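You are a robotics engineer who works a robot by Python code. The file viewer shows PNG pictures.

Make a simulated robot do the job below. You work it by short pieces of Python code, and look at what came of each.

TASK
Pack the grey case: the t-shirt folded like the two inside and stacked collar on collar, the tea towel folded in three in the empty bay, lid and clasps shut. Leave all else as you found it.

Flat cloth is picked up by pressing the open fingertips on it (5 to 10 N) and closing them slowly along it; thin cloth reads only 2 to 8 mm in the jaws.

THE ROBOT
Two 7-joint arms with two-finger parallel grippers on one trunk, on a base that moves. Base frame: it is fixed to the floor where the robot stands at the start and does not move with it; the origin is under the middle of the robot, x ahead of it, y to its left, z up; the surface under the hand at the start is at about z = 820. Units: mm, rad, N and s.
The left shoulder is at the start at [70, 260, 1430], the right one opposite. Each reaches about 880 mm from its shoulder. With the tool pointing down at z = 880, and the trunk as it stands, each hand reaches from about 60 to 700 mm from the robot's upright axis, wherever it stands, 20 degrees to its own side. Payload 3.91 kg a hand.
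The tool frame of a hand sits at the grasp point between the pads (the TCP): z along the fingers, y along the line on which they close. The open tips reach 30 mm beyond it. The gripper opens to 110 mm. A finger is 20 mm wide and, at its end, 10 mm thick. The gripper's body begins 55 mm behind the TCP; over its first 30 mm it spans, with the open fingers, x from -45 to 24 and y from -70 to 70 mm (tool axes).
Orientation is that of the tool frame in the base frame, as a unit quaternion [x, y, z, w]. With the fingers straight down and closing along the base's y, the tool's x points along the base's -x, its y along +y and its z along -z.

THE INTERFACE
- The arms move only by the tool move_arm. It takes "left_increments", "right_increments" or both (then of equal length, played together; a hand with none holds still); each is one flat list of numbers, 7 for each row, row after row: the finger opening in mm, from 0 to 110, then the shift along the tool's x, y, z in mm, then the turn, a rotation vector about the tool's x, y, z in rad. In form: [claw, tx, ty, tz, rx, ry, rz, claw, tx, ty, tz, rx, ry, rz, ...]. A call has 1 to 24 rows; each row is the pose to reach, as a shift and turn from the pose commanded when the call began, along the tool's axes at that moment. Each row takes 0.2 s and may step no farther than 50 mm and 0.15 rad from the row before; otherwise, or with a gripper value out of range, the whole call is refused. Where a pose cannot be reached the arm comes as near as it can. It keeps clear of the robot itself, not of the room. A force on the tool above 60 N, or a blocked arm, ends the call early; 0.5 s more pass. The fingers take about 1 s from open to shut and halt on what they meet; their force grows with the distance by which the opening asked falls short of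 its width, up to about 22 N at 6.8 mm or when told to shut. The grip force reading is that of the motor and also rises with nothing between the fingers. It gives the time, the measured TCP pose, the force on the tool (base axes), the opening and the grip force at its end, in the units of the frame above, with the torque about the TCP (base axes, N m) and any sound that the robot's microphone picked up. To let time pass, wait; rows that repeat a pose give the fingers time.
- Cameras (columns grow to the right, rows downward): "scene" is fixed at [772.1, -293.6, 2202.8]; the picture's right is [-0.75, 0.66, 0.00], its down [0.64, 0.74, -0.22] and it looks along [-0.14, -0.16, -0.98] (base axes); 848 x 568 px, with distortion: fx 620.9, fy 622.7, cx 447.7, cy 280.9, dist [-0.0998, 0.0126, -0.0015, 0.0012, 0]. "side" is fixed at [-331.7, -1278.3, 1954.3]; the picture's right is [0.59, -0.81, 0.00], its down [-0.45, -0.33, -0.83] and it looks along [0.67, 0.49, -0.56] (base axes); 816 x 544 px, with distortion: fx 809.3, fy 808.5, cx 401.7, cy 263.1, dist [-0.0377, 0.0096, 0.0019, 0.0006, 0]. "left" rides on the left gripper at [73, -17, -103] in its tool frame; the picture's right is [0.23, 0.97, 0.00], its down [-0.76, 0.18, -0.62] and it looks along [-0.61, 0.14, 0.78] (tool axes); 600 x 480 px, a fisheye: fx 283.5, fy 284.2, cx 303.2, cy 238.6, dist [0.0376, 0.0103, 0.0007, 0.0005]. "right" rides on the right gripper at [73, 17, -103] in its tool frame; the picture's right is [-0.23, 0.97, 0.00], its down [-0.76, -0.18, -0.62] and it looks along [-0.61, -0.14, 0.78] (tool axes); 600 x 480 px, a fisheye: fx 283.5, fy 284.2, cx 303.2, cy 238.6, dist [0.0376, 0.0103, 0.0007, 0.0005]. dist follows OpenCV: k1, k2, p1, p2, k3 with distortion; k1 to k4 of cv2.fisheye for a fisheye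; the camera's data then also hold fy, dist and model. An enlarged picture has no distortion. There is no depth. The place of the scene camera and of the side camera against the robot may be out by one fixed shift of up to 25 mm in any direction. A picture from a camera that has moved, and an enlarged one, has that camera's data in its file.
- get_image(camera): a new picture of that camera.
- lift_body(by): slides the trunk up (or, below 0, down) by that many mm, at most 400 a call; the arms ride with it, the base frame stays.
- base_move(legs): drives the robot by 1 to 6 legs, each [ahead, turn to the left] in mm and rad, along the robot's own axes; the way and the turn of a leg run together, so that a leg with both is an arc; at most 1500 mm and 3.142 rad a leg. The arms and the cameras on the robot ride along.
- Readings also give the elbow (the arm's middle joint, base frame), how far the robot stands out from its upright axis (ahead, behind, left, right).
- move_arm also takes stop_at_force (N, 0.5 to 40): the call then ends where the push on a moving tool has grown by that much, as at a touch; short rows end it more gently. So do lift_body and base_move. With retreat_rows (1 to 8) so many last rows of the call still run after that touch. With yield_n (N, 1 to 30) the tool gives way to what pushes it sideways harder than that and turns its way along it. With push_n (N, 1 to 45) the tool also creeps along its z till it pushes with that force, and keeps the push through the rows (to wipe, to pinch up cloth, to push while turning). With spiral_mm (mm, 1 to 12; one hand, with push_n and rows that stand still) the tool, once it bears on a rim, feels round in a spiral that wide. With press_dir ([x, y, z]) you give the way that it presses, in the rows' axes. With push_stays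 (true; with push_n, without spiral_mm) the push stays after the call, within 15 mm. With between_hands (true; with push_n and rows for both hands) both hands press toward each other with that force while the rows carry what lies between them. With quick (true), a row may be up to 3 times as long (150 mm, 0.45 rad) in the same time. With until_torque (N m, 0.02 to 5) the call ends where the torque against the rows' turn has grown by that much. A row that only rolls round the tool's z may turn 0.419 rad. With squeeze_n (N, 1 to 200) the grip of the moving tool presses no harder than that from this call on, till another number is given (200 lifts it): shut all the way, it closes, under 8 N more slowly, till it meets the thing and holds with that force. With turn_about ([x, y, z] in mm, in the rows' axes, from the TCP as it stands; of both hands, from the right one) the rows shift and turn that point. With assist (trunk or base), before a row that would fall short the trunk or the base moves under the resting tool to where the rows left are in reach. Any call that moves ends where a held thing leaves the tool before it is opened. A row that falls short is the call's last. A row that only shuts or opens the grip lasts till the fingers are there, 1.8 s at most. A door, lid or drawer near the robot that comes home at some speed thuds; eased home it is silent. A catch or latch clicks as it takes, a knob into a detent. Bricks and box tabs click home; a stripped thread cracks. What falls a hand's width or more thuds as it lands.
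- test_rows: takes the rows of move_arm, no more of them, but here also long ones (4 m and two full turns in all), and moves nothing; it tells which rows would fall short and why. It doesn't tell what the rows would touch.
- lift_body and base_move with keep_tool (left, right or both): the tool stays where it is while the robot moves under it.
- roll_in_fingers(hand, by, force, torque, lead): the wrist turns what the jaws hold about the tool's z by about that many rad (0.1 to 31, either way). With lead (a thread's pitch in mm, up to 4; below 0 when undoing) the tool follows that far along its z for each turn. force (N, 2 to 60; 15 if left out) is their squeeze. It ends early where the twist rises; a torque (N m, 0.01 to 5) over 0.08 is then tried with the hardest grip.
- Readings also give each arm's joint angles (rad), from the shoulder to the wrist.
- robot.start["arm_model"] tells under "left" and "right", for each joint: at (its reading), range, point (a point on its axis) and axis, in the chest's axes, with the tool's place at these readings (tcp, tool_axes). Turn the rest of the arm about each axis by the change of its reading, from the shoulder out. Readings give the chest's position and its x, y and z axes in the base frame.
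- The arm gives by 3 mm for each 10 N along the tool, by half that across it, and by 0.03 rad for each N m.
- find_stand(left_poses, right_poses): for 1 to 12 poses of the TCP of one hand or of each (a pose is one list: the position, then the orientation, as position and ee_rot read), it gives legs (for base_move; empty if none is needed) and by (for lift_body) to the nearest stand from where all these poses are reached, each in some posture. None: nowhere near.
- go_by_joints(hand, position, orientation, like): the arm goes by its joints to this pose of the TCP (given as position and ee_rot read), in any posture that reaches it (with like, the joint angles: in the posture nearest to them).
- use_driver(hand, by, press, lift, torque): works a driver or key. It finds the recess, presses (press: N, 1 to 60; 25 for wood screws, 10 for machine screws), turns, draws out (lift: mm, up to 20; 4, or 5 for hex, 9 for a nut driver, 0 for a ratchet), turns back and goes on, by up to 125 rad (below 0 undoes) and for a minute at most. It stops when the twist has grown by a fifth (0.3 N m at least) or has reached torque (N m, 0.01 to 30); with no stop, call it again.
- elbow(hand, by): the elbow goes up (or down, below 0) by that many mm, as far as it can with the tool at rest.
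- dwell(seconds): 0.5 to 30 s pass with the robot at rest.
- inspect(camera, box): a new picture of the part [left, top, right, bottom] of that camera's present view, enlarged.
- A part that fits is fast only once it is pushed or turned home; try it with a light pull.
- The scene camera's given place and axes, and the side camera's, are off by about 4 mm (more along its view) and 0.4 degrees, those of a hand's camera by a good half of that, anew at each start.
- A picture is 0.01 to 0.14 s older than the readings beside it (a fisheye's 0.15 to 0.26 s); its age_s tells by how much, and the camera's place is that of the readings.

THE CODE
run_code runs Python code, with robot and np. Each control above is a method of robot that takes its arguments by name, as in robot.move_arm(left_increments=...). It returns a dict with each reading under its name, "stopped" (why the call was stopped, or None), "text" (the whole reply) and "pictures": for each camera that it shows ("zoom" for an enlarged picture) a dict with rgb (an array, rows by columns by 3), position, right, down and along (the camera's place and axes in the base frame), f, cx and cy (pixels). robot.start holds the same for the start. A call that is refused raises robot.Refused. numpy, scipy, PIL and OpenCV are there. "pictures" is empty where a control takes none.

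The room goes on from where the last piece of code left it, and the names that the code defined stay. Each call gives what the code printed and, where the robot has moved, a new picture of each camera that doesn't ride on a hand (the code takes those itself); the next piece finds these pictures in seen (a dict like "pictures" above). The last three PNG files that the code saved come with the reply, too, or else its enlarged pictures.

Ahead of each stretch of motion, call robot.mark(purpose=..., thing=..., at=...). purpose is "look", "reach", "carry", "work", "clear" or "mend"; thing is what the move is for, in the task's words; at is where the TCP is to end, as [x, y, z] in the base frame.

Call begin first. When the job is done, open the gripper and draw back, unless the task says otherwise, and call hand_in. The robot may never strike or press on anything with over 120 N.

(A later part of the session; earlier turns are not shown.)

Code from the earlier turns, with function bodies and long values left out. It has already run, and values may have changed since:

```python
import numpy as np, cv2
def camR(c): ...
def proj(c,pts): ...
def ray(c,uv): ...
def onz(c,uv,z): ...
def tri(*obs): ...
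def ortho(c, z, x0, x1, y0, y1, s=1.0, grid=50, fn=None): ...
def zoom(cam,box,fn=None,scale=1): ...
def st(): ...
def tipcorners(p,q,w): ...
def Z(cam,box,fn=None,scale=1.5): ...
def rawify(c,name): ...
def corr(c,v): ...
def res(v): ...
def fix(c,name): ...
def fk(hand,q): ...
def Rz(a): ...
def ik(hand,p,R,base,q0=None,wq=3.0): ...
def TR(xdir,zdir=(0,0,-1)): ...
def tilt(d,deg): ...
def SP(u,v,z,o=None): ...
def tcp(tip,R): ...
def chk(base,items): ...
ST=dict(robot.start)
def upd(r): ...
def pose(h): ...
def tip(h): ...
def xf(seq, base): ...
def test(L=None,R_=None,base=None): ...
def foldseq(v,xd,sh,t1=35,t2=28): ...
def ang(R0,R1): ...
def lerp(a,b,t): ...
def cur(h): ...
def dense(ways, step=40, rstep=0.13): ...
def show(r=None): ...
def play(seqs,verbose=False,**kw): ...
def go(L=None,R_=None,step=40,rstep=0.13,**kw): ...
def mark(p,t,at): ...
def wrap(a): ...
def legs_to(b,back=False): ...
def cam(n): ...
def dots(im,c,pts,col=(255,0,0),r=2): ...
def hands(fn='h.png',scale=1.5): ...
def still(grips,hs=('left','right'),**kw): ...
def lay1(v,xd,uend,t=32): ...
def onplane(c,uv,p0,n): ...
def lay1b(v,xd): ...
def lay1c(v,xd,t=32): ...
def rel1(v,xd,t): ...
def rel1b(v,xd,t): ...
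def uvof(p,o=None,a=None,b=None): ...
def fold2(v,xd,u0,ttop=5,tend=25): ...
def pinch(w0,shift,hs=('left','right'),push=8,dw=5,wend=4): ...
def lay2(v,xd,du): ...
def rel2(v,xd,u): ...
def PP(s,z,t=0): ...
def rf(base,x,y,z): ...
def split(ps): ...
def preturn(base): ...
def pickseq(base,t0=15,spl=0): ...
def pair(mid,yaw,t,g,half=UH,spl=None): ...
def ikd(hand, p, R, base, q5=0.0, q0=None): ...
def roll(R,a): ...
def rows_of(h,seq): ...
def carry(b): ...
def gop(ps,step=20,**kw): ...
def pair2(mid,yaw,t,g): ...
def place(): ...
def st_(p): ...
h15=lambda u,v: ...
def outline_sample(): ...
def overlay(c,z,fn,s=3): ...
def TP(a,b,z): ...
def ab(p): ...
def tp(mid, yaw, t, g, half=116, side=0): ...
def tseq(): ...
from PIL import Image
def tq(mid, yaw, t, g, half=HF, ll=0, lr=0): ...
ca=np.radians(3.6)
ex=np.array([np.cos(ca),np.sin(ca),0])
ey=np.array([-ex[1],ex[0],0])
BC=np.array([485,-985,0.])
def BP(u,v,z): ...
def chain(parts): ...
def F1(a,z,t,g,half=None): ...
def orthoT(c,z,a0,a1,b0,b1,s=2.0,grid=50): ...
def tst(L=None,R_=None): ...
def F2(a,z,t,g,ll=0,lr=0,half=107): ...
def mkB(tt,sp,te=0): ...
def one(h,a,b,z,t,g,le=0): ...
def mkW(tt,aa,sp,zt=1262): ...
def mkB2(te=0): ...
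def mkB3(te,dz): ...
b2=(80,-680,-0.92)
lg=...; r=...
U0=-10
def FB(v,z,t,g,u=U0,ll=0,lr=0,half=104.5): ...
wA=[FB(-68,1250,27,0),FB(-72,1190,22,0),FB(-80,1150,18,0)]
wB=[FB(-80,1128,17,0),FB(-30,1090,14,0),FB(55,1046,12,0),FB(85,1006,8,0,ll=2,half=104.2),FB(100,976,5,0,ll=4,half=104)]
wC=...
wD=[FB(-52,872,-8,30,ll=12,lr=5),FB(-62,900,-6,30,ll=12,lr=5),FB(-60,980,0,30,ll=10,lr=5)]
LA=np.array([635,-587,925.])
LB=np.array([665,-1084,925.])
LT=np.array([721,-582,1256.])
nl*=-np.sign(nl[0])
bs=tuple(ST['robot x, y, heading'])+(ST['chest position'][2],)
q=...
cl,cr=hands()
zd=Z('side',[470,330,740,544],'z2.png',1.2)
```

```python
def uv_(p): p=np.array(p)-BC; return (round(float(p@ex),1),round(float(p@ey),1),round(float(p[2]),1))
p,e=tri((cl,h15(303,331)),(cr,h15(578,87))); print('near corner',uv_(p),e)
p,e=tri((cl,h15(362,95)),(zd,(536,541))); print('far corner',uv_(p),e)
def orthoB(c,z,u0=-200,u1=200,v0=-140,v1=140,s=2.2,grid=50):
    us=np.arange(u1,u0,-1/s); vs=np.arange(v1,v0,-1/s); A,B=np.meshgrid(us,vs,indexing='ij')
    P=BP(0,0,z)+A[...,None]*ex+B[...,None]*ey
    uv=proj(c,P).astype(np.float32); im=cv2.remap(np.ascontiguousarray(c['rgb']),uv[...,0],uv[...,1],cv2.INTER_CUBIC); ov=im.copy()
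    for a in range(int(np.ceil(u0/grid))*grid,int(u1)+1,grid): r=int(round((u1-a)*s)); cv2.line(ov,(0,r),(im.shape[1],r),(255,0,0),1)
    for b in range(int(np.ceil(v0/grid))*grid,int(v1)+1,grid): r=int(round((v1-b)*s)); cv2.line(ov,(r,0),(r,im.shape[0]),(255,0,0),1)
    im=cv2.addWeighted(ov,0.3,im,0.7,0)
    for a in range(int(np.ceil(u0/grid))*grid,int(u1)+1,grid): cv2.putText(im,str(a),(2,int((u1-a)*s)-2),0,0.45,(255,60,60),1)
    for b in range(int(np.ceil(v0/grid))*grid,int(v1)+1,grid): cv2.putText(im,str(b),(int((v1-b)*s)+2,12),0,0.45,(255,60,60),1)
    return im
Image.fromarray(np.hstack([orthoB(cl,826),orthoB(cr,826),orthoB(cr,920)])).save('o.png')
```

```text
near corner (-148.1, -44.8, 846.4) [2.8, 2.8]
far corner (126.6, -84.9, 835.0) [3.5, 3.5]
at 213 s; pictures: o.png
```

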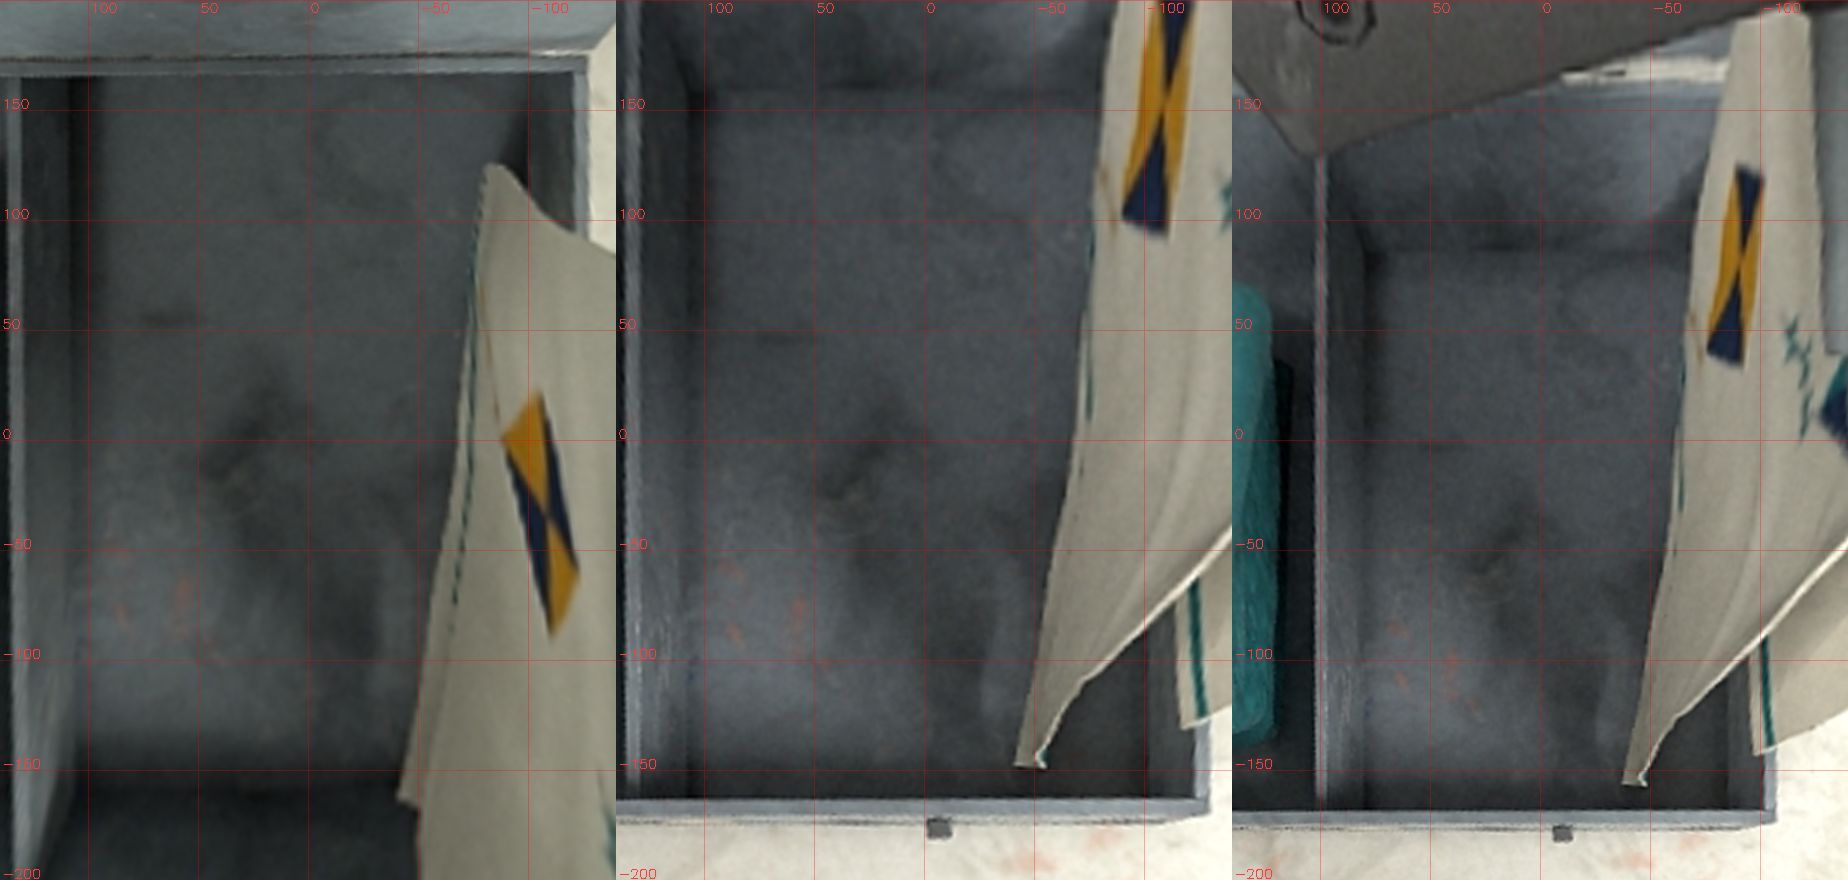

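```python
U0=-8
def FB(v,z,t,g,u=U0,ll=0,lr=0,half=104.5,yw=0): return tq(BP(u,v,z),ca-np.pi/2+np.radians(yw),t,g,half=half,ll=ll,lr=lr)
wB1=[FB(-104,1146,18,0,yw=4),FB(-104,1138,18,0,yw=4),FB(-84,1122,17,0,yw=4),FB(-40,1098,15,0,yw=2.5),FB(20,1066,13,0,yw=1),FB(58,1046,12,0)]
t=tst(*split(wB1)); print(t)
if t=='OK':
    mark('work','tea towel',tcp(BP(U0,-48,866),np.diag([-1.,1,-1])))
    gop(wB1,step=13); show(); cl,cr=hands()
    zd=Z('side',[470,330,740,544],'z2.png',1.2)
    Image.fromarray(np.hstack([orthoB(cl,827),orthoB(cr,827)])).save('o.png')
```

```text
OK
left: tip [ 577.4 -919.  1047. ] z [ 0.01 -0.2  -0.98] F [ 0.6 -0.2 -0.4] w 2.4 gf 22.9 q [ 1.61  0.74 -1.99  2.   -1.03 -0.26  0.62] elb [696.0, -680.0, 1427.0]
right: tip [ 368.8 -934.4 1045.4] z [ 0.01 -0.21 -0.98] F [-0.5  0.   0.3] w 9.2 gf 18.6 q [ 1.62 -0.41 -1.97  1.67 -1.34 -0.09  2.66] elb [257.0, -1053.9, 1432.0]
base [80.6, -676.4, -0.925] chest z 1428.4 t 218.8 stopped None
at 219 s; pictures: scene, side, h.png, z2.png, o.png
```

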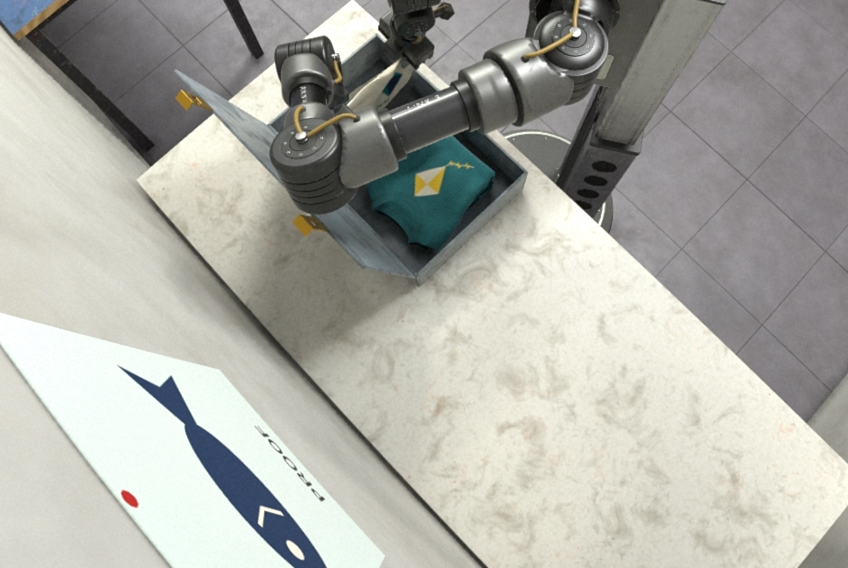

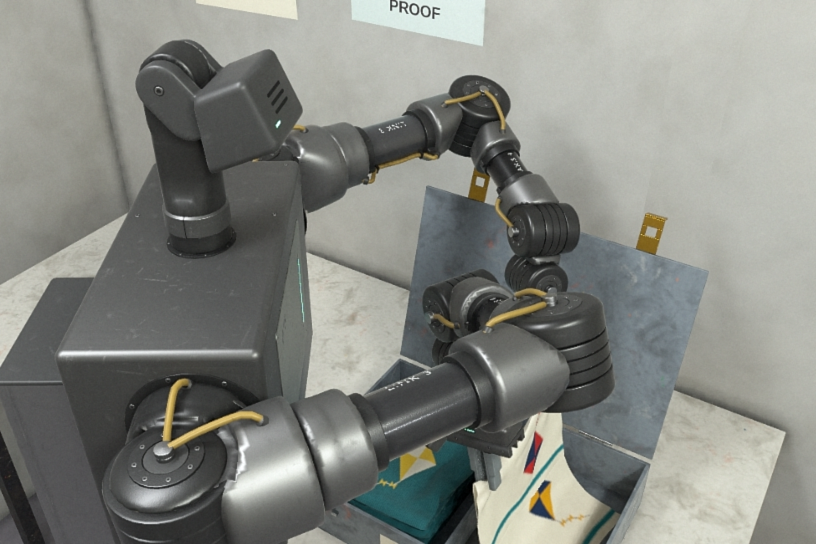

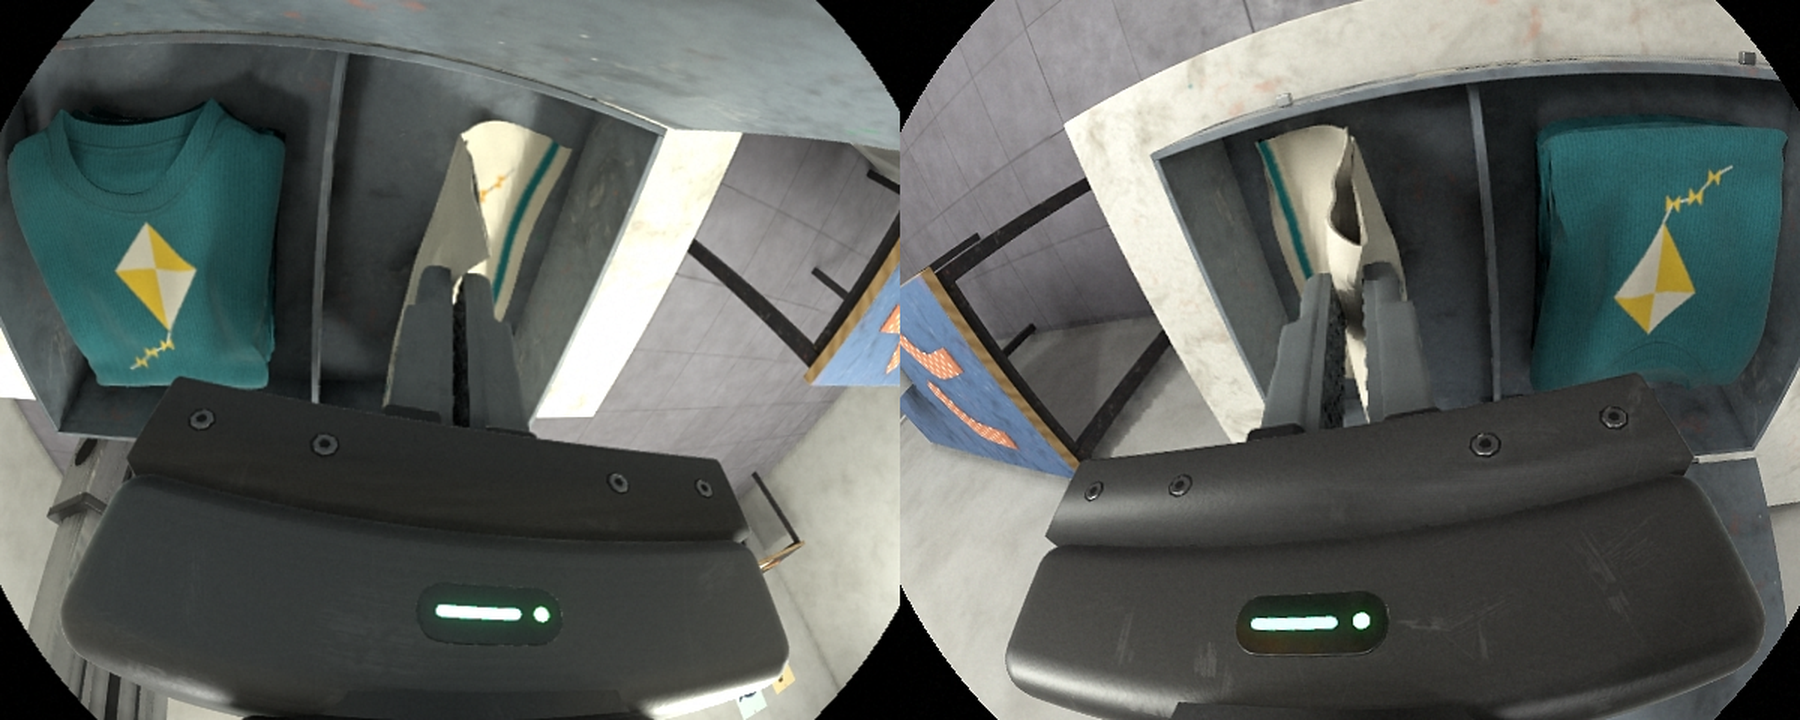

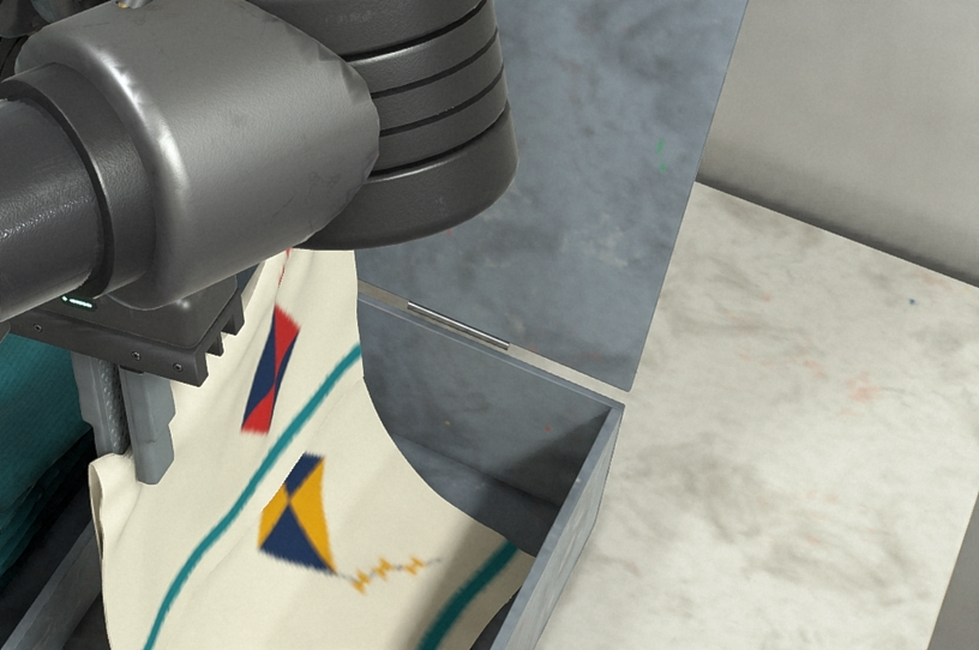

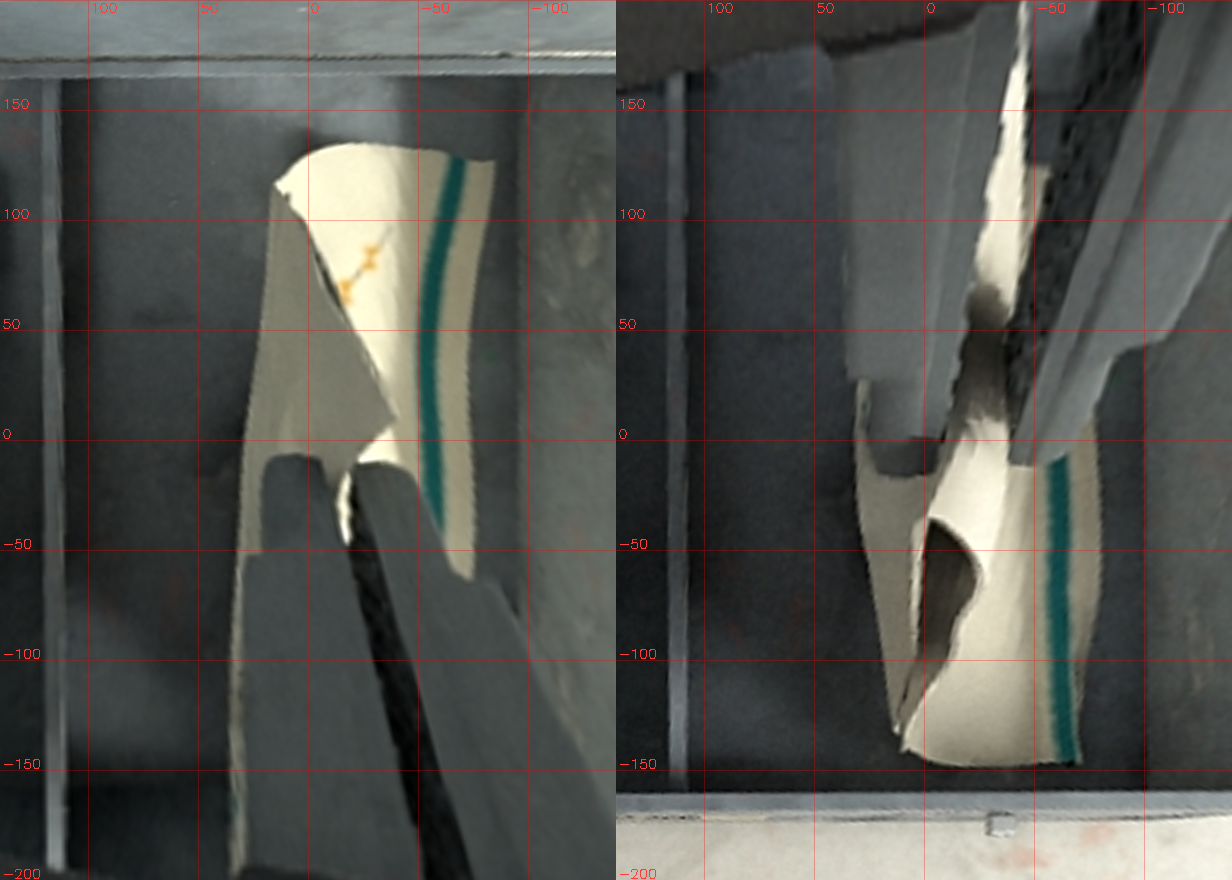

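```python
CLT=np.array([747,-680,1313.]); ld=(LT-LA)/np.linalg.norm(LT-LA); hd=(LA-LB)/np.linalg.norm(LA-LB)
cpts=np.array([CLT-s*ld+k*16*hd for s in(0,20,40,60) for k in(-1,0,1)]+[LT+(-hd)*s for s in range(0,500,20)])
def elb_clear(pts,rad=56,hl=62):
    n=np.cross(pts[3]-pts[1],pts[4]-pts[3]); n/=np.linalg.norm(n); d=cpts-pts[3]; ax=np.abs(d@n); ra=np.sqrt((d**2).sum(1)-ax**2)
    return np.min(np.hypot(np.maximum(ax-hl,0),np.maximum(ra-rad,0))),n
def FB2(v,z,tl,tr,g,ll,lr,half): return (FB(v,z,tl,g,ll=ll,half=half)[0],FB(v,z,tr,g,lr=lr,half=half)[1])
bs=tuple(ST['robot x, y, heading'])+(ST['chest position'][2],)
q0=np.array(ST['left_joint angles'])
_,_,pts=ik('left',pose('left')[0],pose('left')[1],bs,q0=q0); c,n=elb_clear(pts); print('now',c,pts[3])
zs=Z('scene',[240,90,400,250],None,1.0); im=zs['rgb'].copy()
a1=np.cross(n,[1,0,0]); a1/=np.linalg.norm(a1); a2=np.cross(n,a1)
for s in(-62,62):
    P=np.array([pts[3]+s*n+56*(np.cos(k)*a1+np.sin(k)*a2) for k in np.linspace(0,6.3,40)]); cv2.polylines(im,[proj(zs,P).astype(np.int32)],False,(255,0,0),1)
Image.fromarray(im).save('z.png')
for tl,ll in[(5,4),(0,6),(-4,8),(-4,2)]:
    w=[FB2(85,1006,(tl+12)/2,9,0,ll/2,0,104.2),FB2(100,976,tl,6,0,ll,0,104),FB2(88,961,tl-1,4,0,ll+1,0,104),FB2(60,938,min(tl-2,0),0,0,max(ll,7),2,103.7)]+wC[2:]
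    q=q0; out=[]
    for x in w:
        t,R,g=x[0]; q,e,pts=ik('left',tcp(t,R),R,bs,q0=q); out.append(round(elb_clear(pts)[0]))
    print(tl,ll,out,tst(*split(w+wD)))
```

```text
now 45.09206469772773 [ 695.42281074 -679.70470205 1426.9244347 ]
5 4 [23, 12, 13, 41, 77, 152] OK
0 6 [30, 29, 34, 50, 77, 152] OK
-4 8 [38, 47, 53, 60, 78, 152] OK
-4 2 [31, 33, 38, 59, 78, 152] OK
at 219 s; pictures: scene, side, z.png
```

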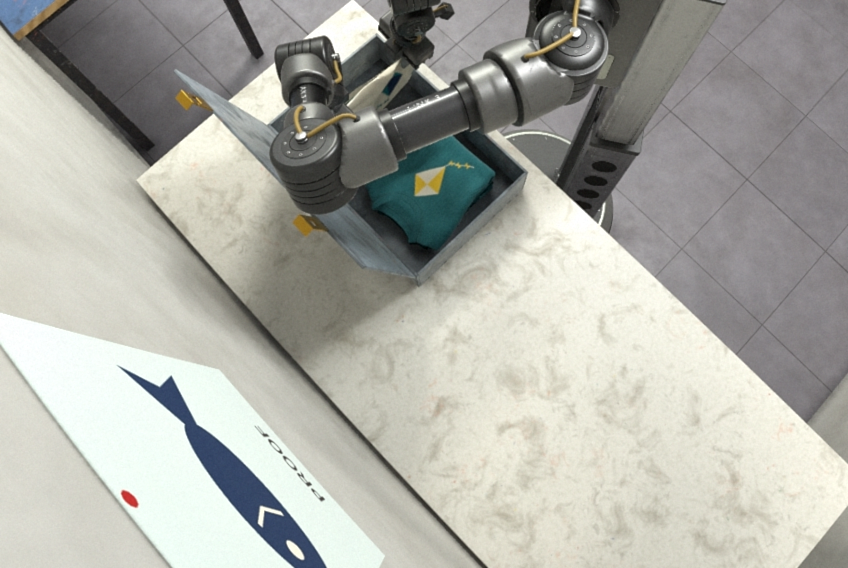

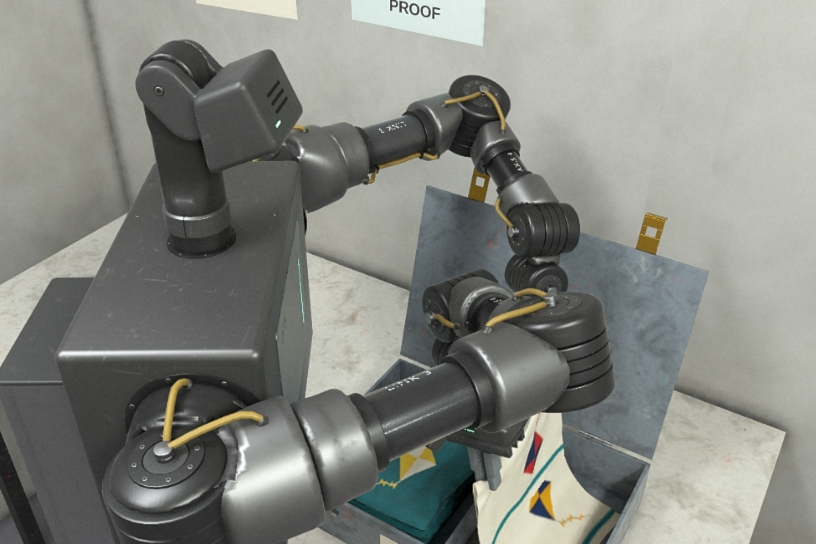

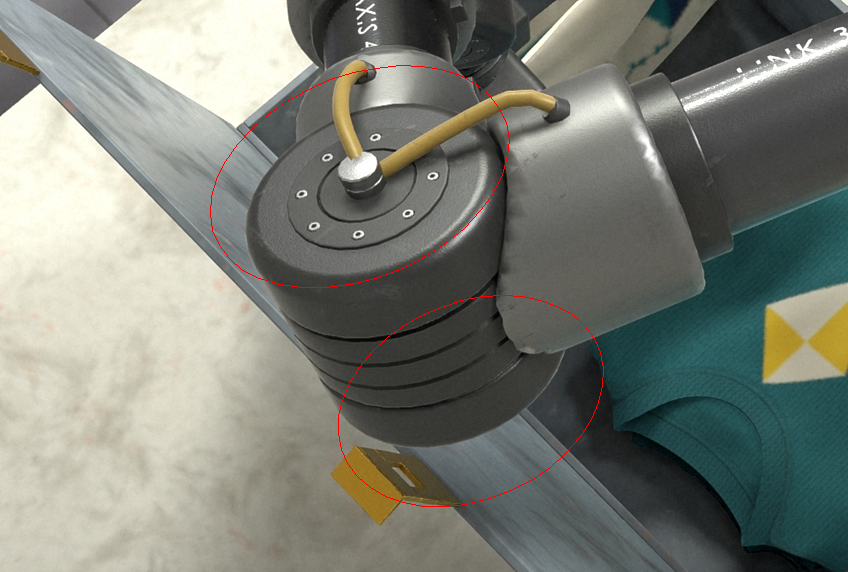

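```python
wB2=[FB2(84,1008,4,9,0,4,0,104.2),FB2(99,976,-2,6,0,7,0,104)]
gop(wB2,step=13); show(); cl,cr=hands()
zd=Z('side',[470,330,740,544],'z2.png',1.2)
Image.fromarray(np.hstack([orthoB(cl,827),orthoB(cr,827)])).save('o.png')
```

```text
left: tip [ 574.5 -880.5  976. ] z [ 0.12  0.04 -0.99] F [-0.5  0.3  0. ] w 2.4 gf 21.8 q [ 1.5   0.56 -2.09  1.88 -1.15 -0.29  0.72] elb [672.0, -740.0, 1389.0]
right: tip [ 366.7 -893.3  975.9] z [ 0.02 -0.11 -0.99] F [-0.3  0.   0. ] w 9.4 gf 18.6 q [ 1.38 -0.41 -1.99  1.55 -1.31 -0.23  2.57] elb [252.0, -1049.0, 1354.0]
base [80.6, -676.4, -0.925] chest z 1429.4 t 220.8 stopped None
at 221 s; pictures: scene, side, h.png, z2.png, o.png
```

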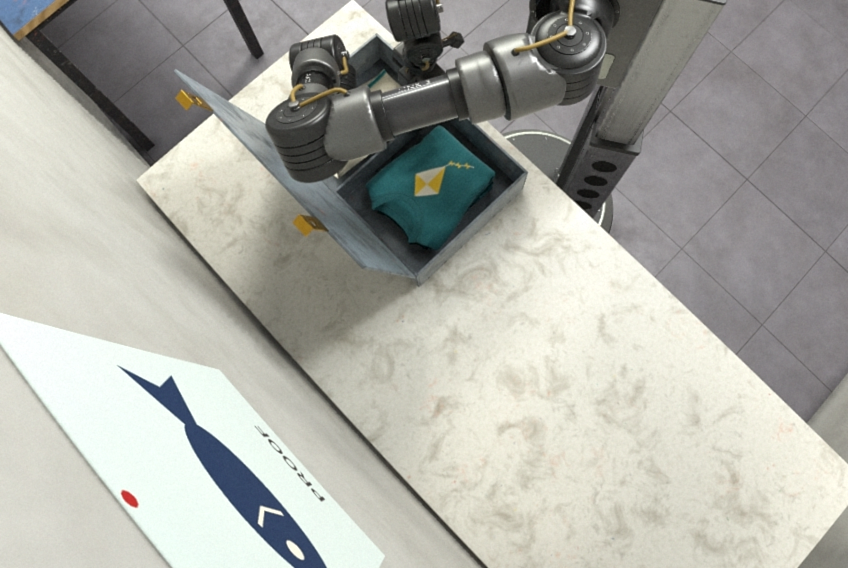

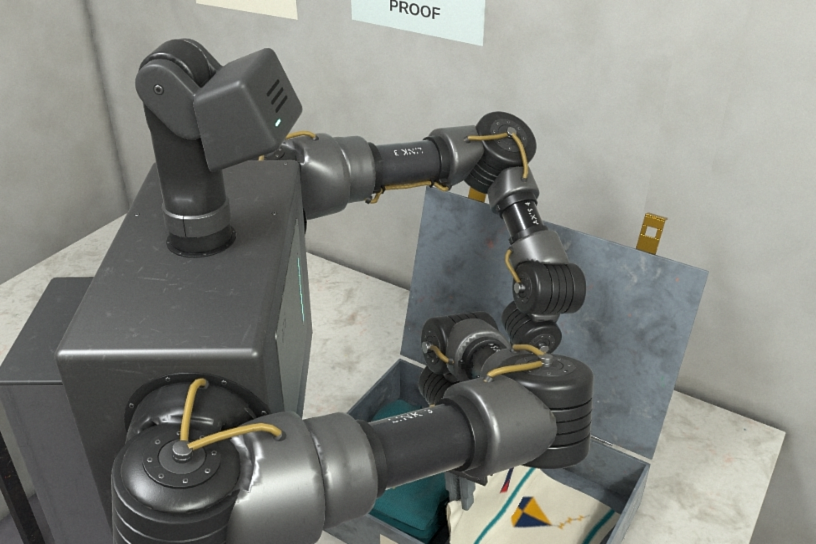

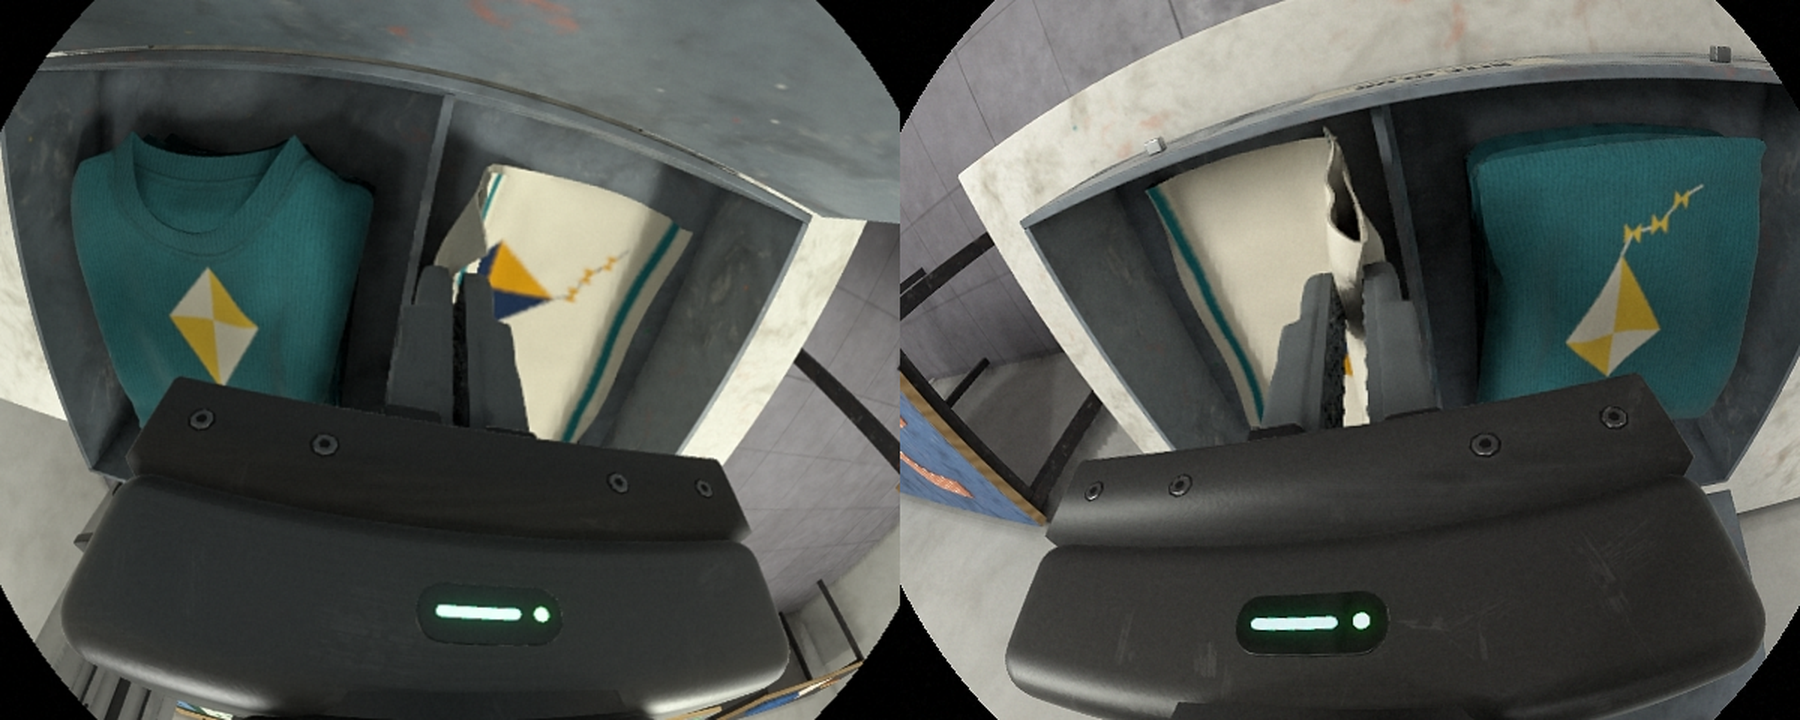

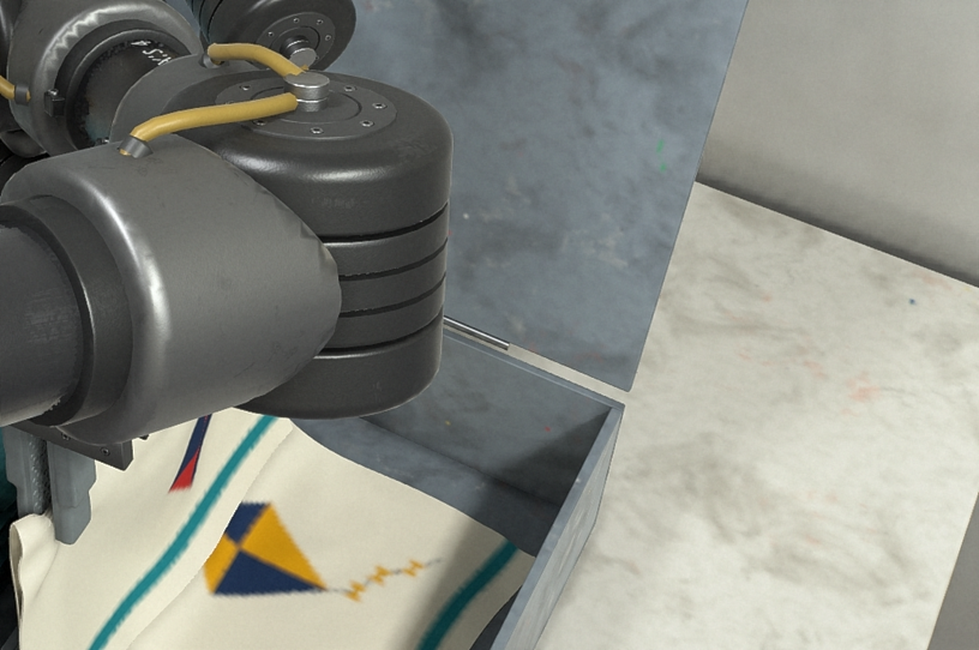

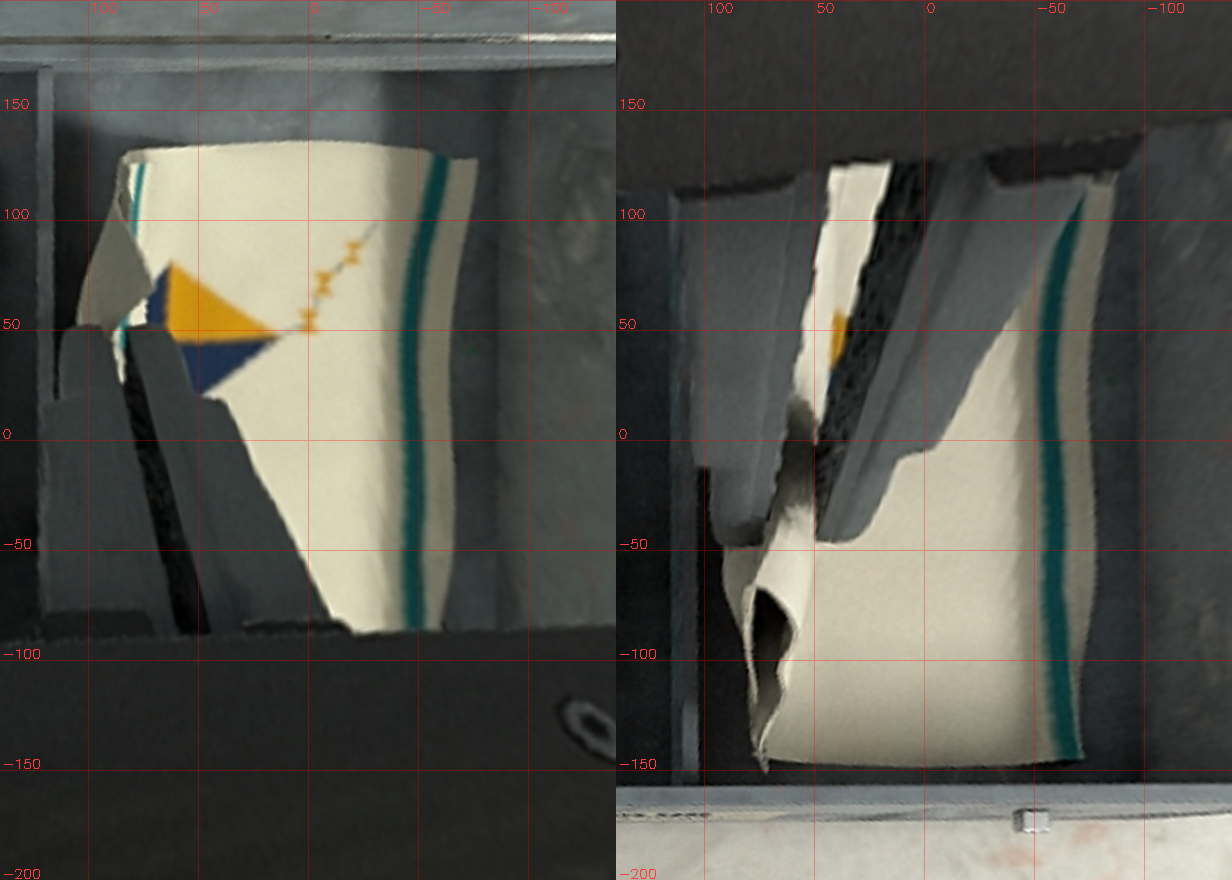

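```python
crA=cr; clA=cl
zrA=Z('right',[140,70,200,125],None,1.0); zlA=Z('right',[515,10,575,65],None,1.0)
wC=[FB2(93,962,-3,4,0,8,0,104),FB2(66,942,-4,1,0,8,2,103.7),FB(0,900,-6,0,ll=10,lr=4,half=103.5),FB(-46,868,-9,0,ll=12,lr=5,half=103.3)]
t=tst(*split(wC+wD)); print(t)
if t=='OK':
    gop(wC,step=13); show(); cl,cr=hands()
    zd=Z('side',[470,330,740,544],'z2.png',1.2)
    Image.fromarray(np.hstack([orthoB(cl,832),orthoB(cr,832)])).save('o.png')
```

```text
OK
left: tip [  583.1 -1024.8   867.7] z [ 0.2   0.17 -0.97] F [-0.9  0.8  0.1] w 2.4 gf 22.2 q [ 1.24 -0.02 -2.2   0.73 -1.12  0.05  0.3 ] elb [514.0, -882.0, 1290.0]
right: tip [  377.1 -1036.9   868.6] z [ 0.07  0.16 -0.98] F [ 0.  -0.6  0.1] w 9.4 gf 18.6 q [ 1.24 -0.08 -2.1   1.16 -0.87  0.01  1.87] elb [169.0, -1139.0, 1292.0]
base [80.6, -676.4, -0.925] chest z 1428.4 t 225.7 stopped None
at 226 s; pictures: scene, side, h.png, z2.png, o.png
```

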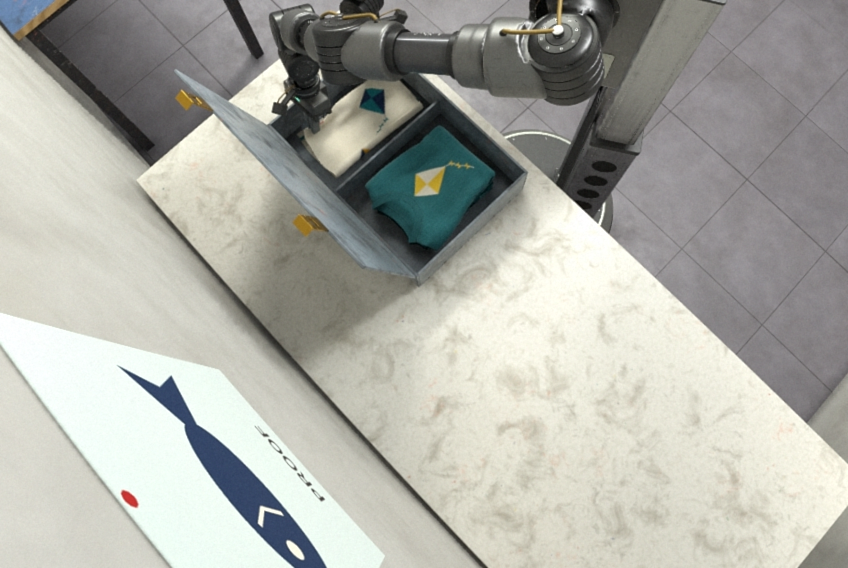

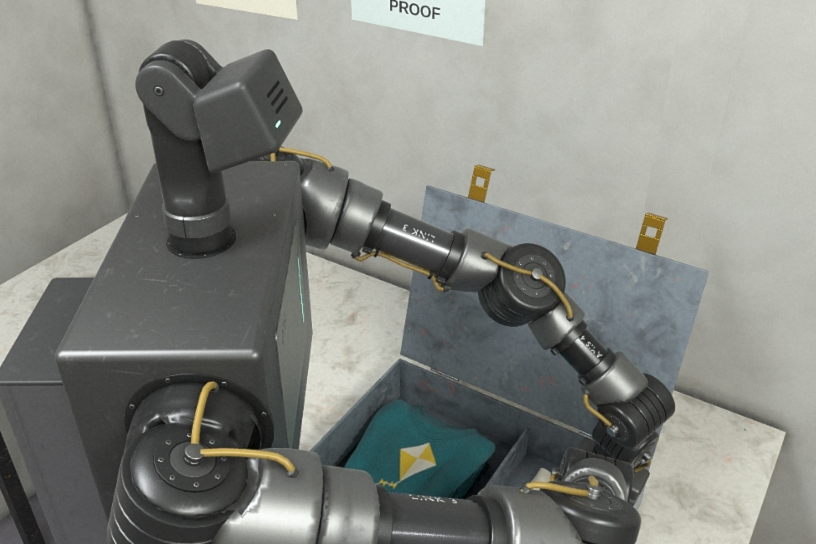

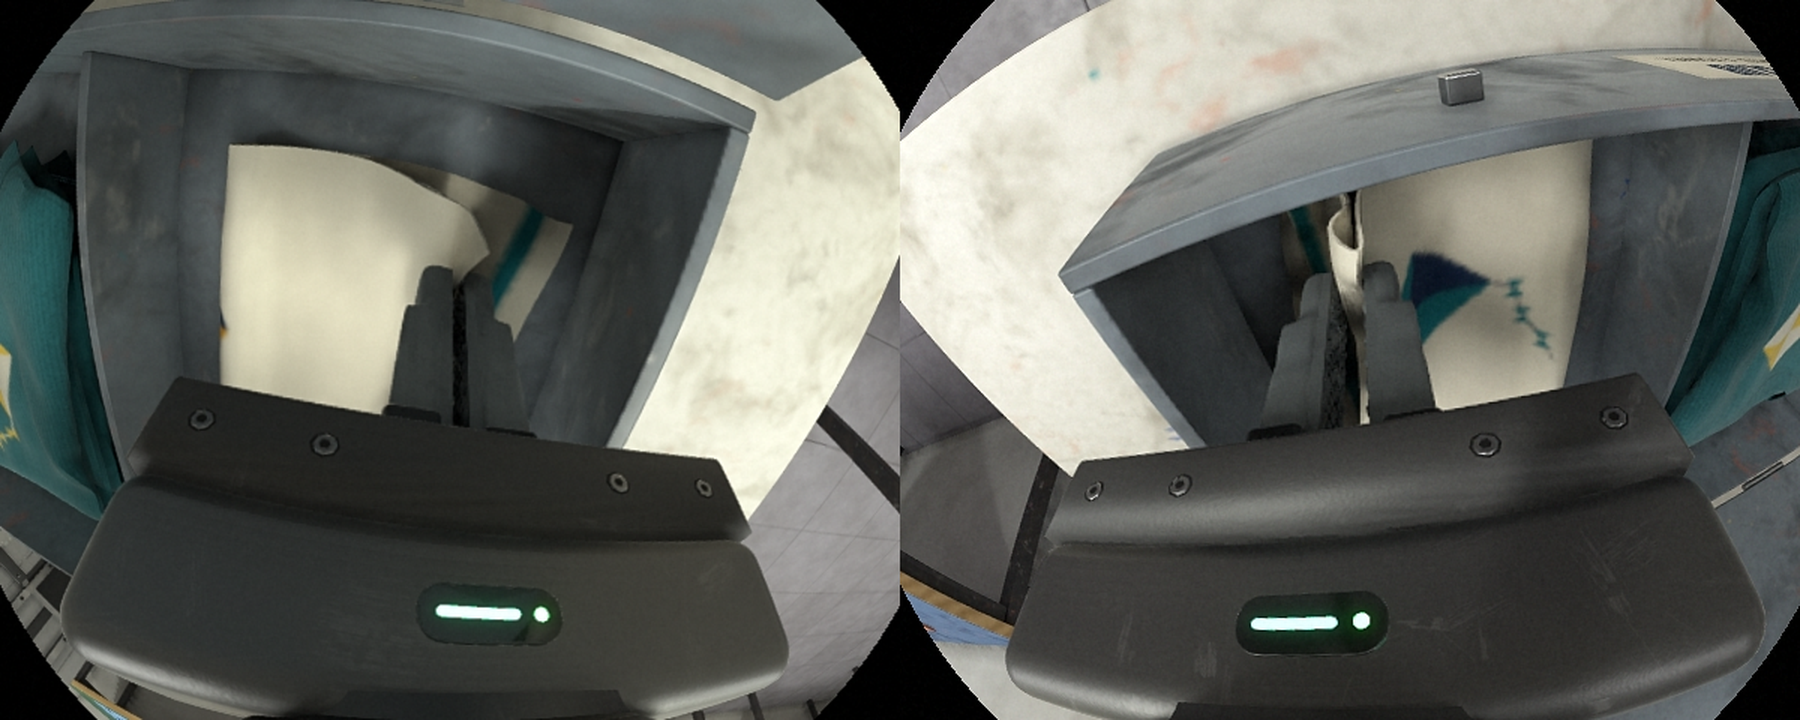

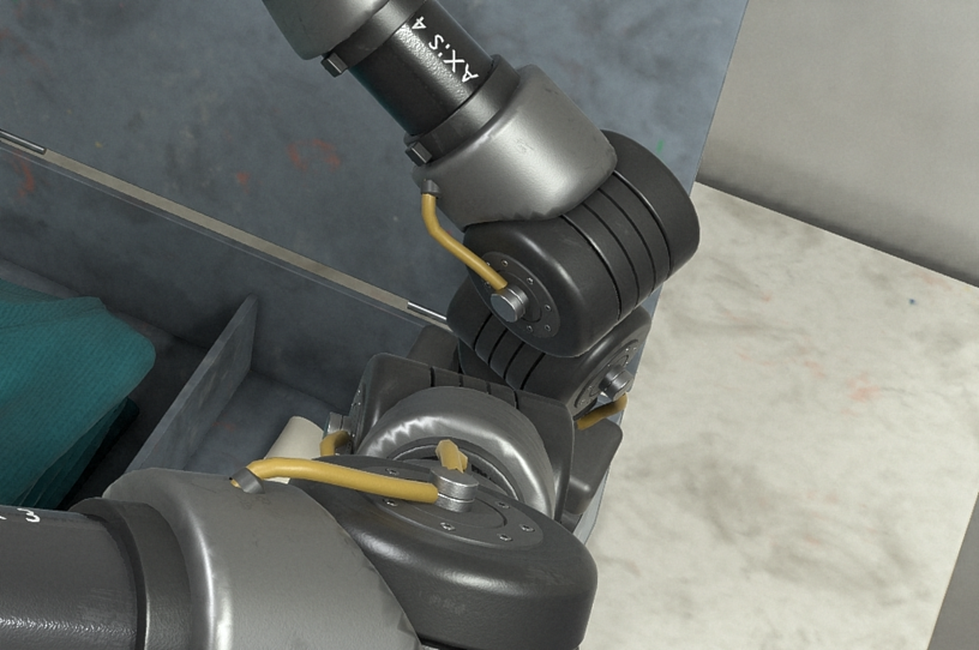

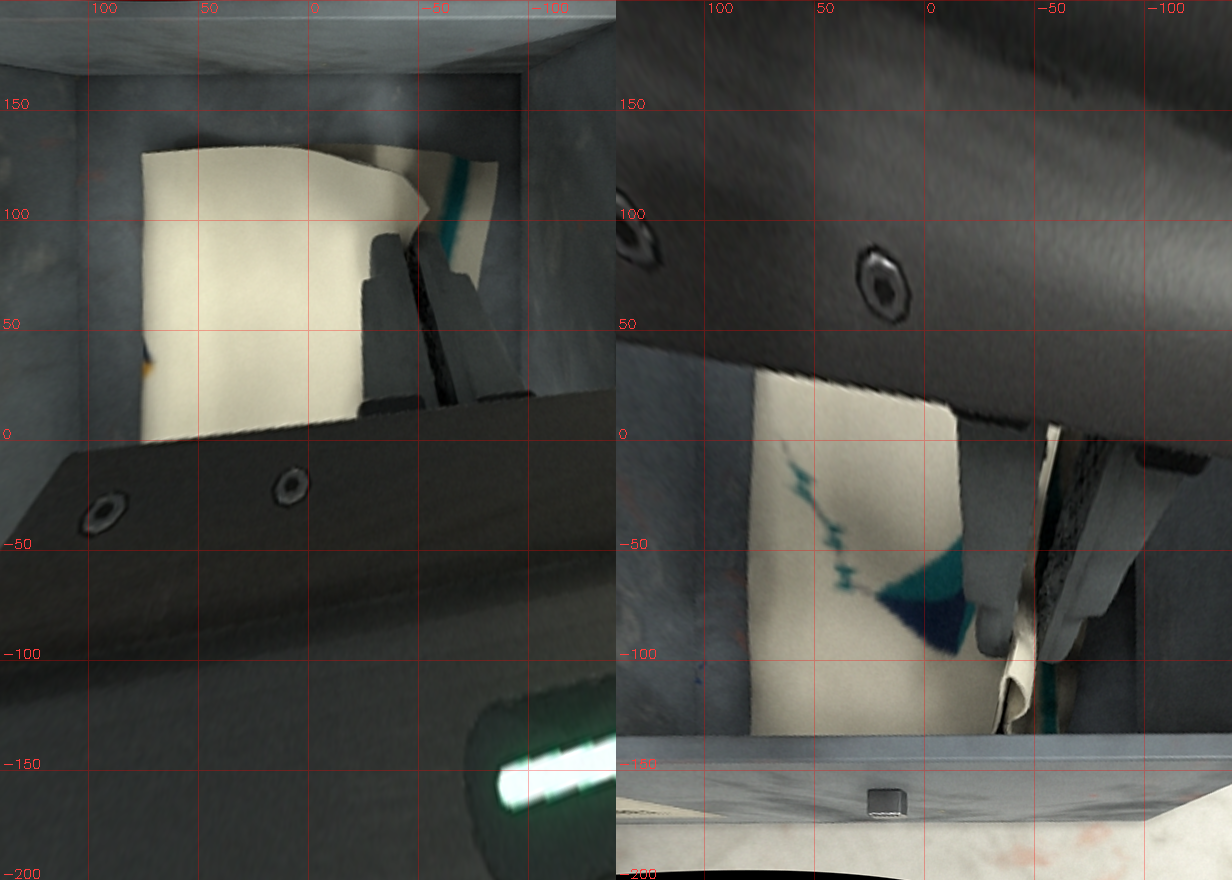

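```python
crB=cr; zrB=Z('right',[340,25,410,95],'z1.png',1.0)
wD=[FB(-49,869,-9,28,ll=12,lr=5),FB(-57,884,-9,28,ll=12,lr=5),FB(-64,912,-7,28,ll=12,lr=5),FB(-55,965,-2,28,ll=10,lr=5)]
t=tst(*split(wD)); print(t)
if t=='OK':
    mark('clear','tea towel',tcp(BP(U0,-55,965),wD[-1][0][1]))
    still([0,16,26])
    gop(wD,step=14); show(); cl,cr=hands()
    Image.fromarray(np.hstack([orthoB(cl,832),orthoB(cr,832)])).save('o.png')
```

```text
OK
left: tip [  584.8 -1033.7   964.4] z [ 0.17  0.05 -0.98] F [-0.3  0.2  0. ] w 26.4 gf 0.1 q [ 1.44  0.2  -2.03  1.22 -1.19 -0.09  0.48] elb [590.0, -849.0, 1367.0]
right: tip [  375.6 -1047.9   965.6] z [ 0.09  0.04 -0.99] F [-0.3 -0.4  0.3] w 26.4 gf 0.1 q [ 1.43 -0.03 -2.01  1.48 -1.03 -0.11  2.09] elb [168.0, -1168.0, 1363.0]
base [80.6, -676.4, -0.925] chest z 1428.3 t 229.6 stopped None
at 230 s; pictures: scene, side, z1.png, h.png, o.png
```

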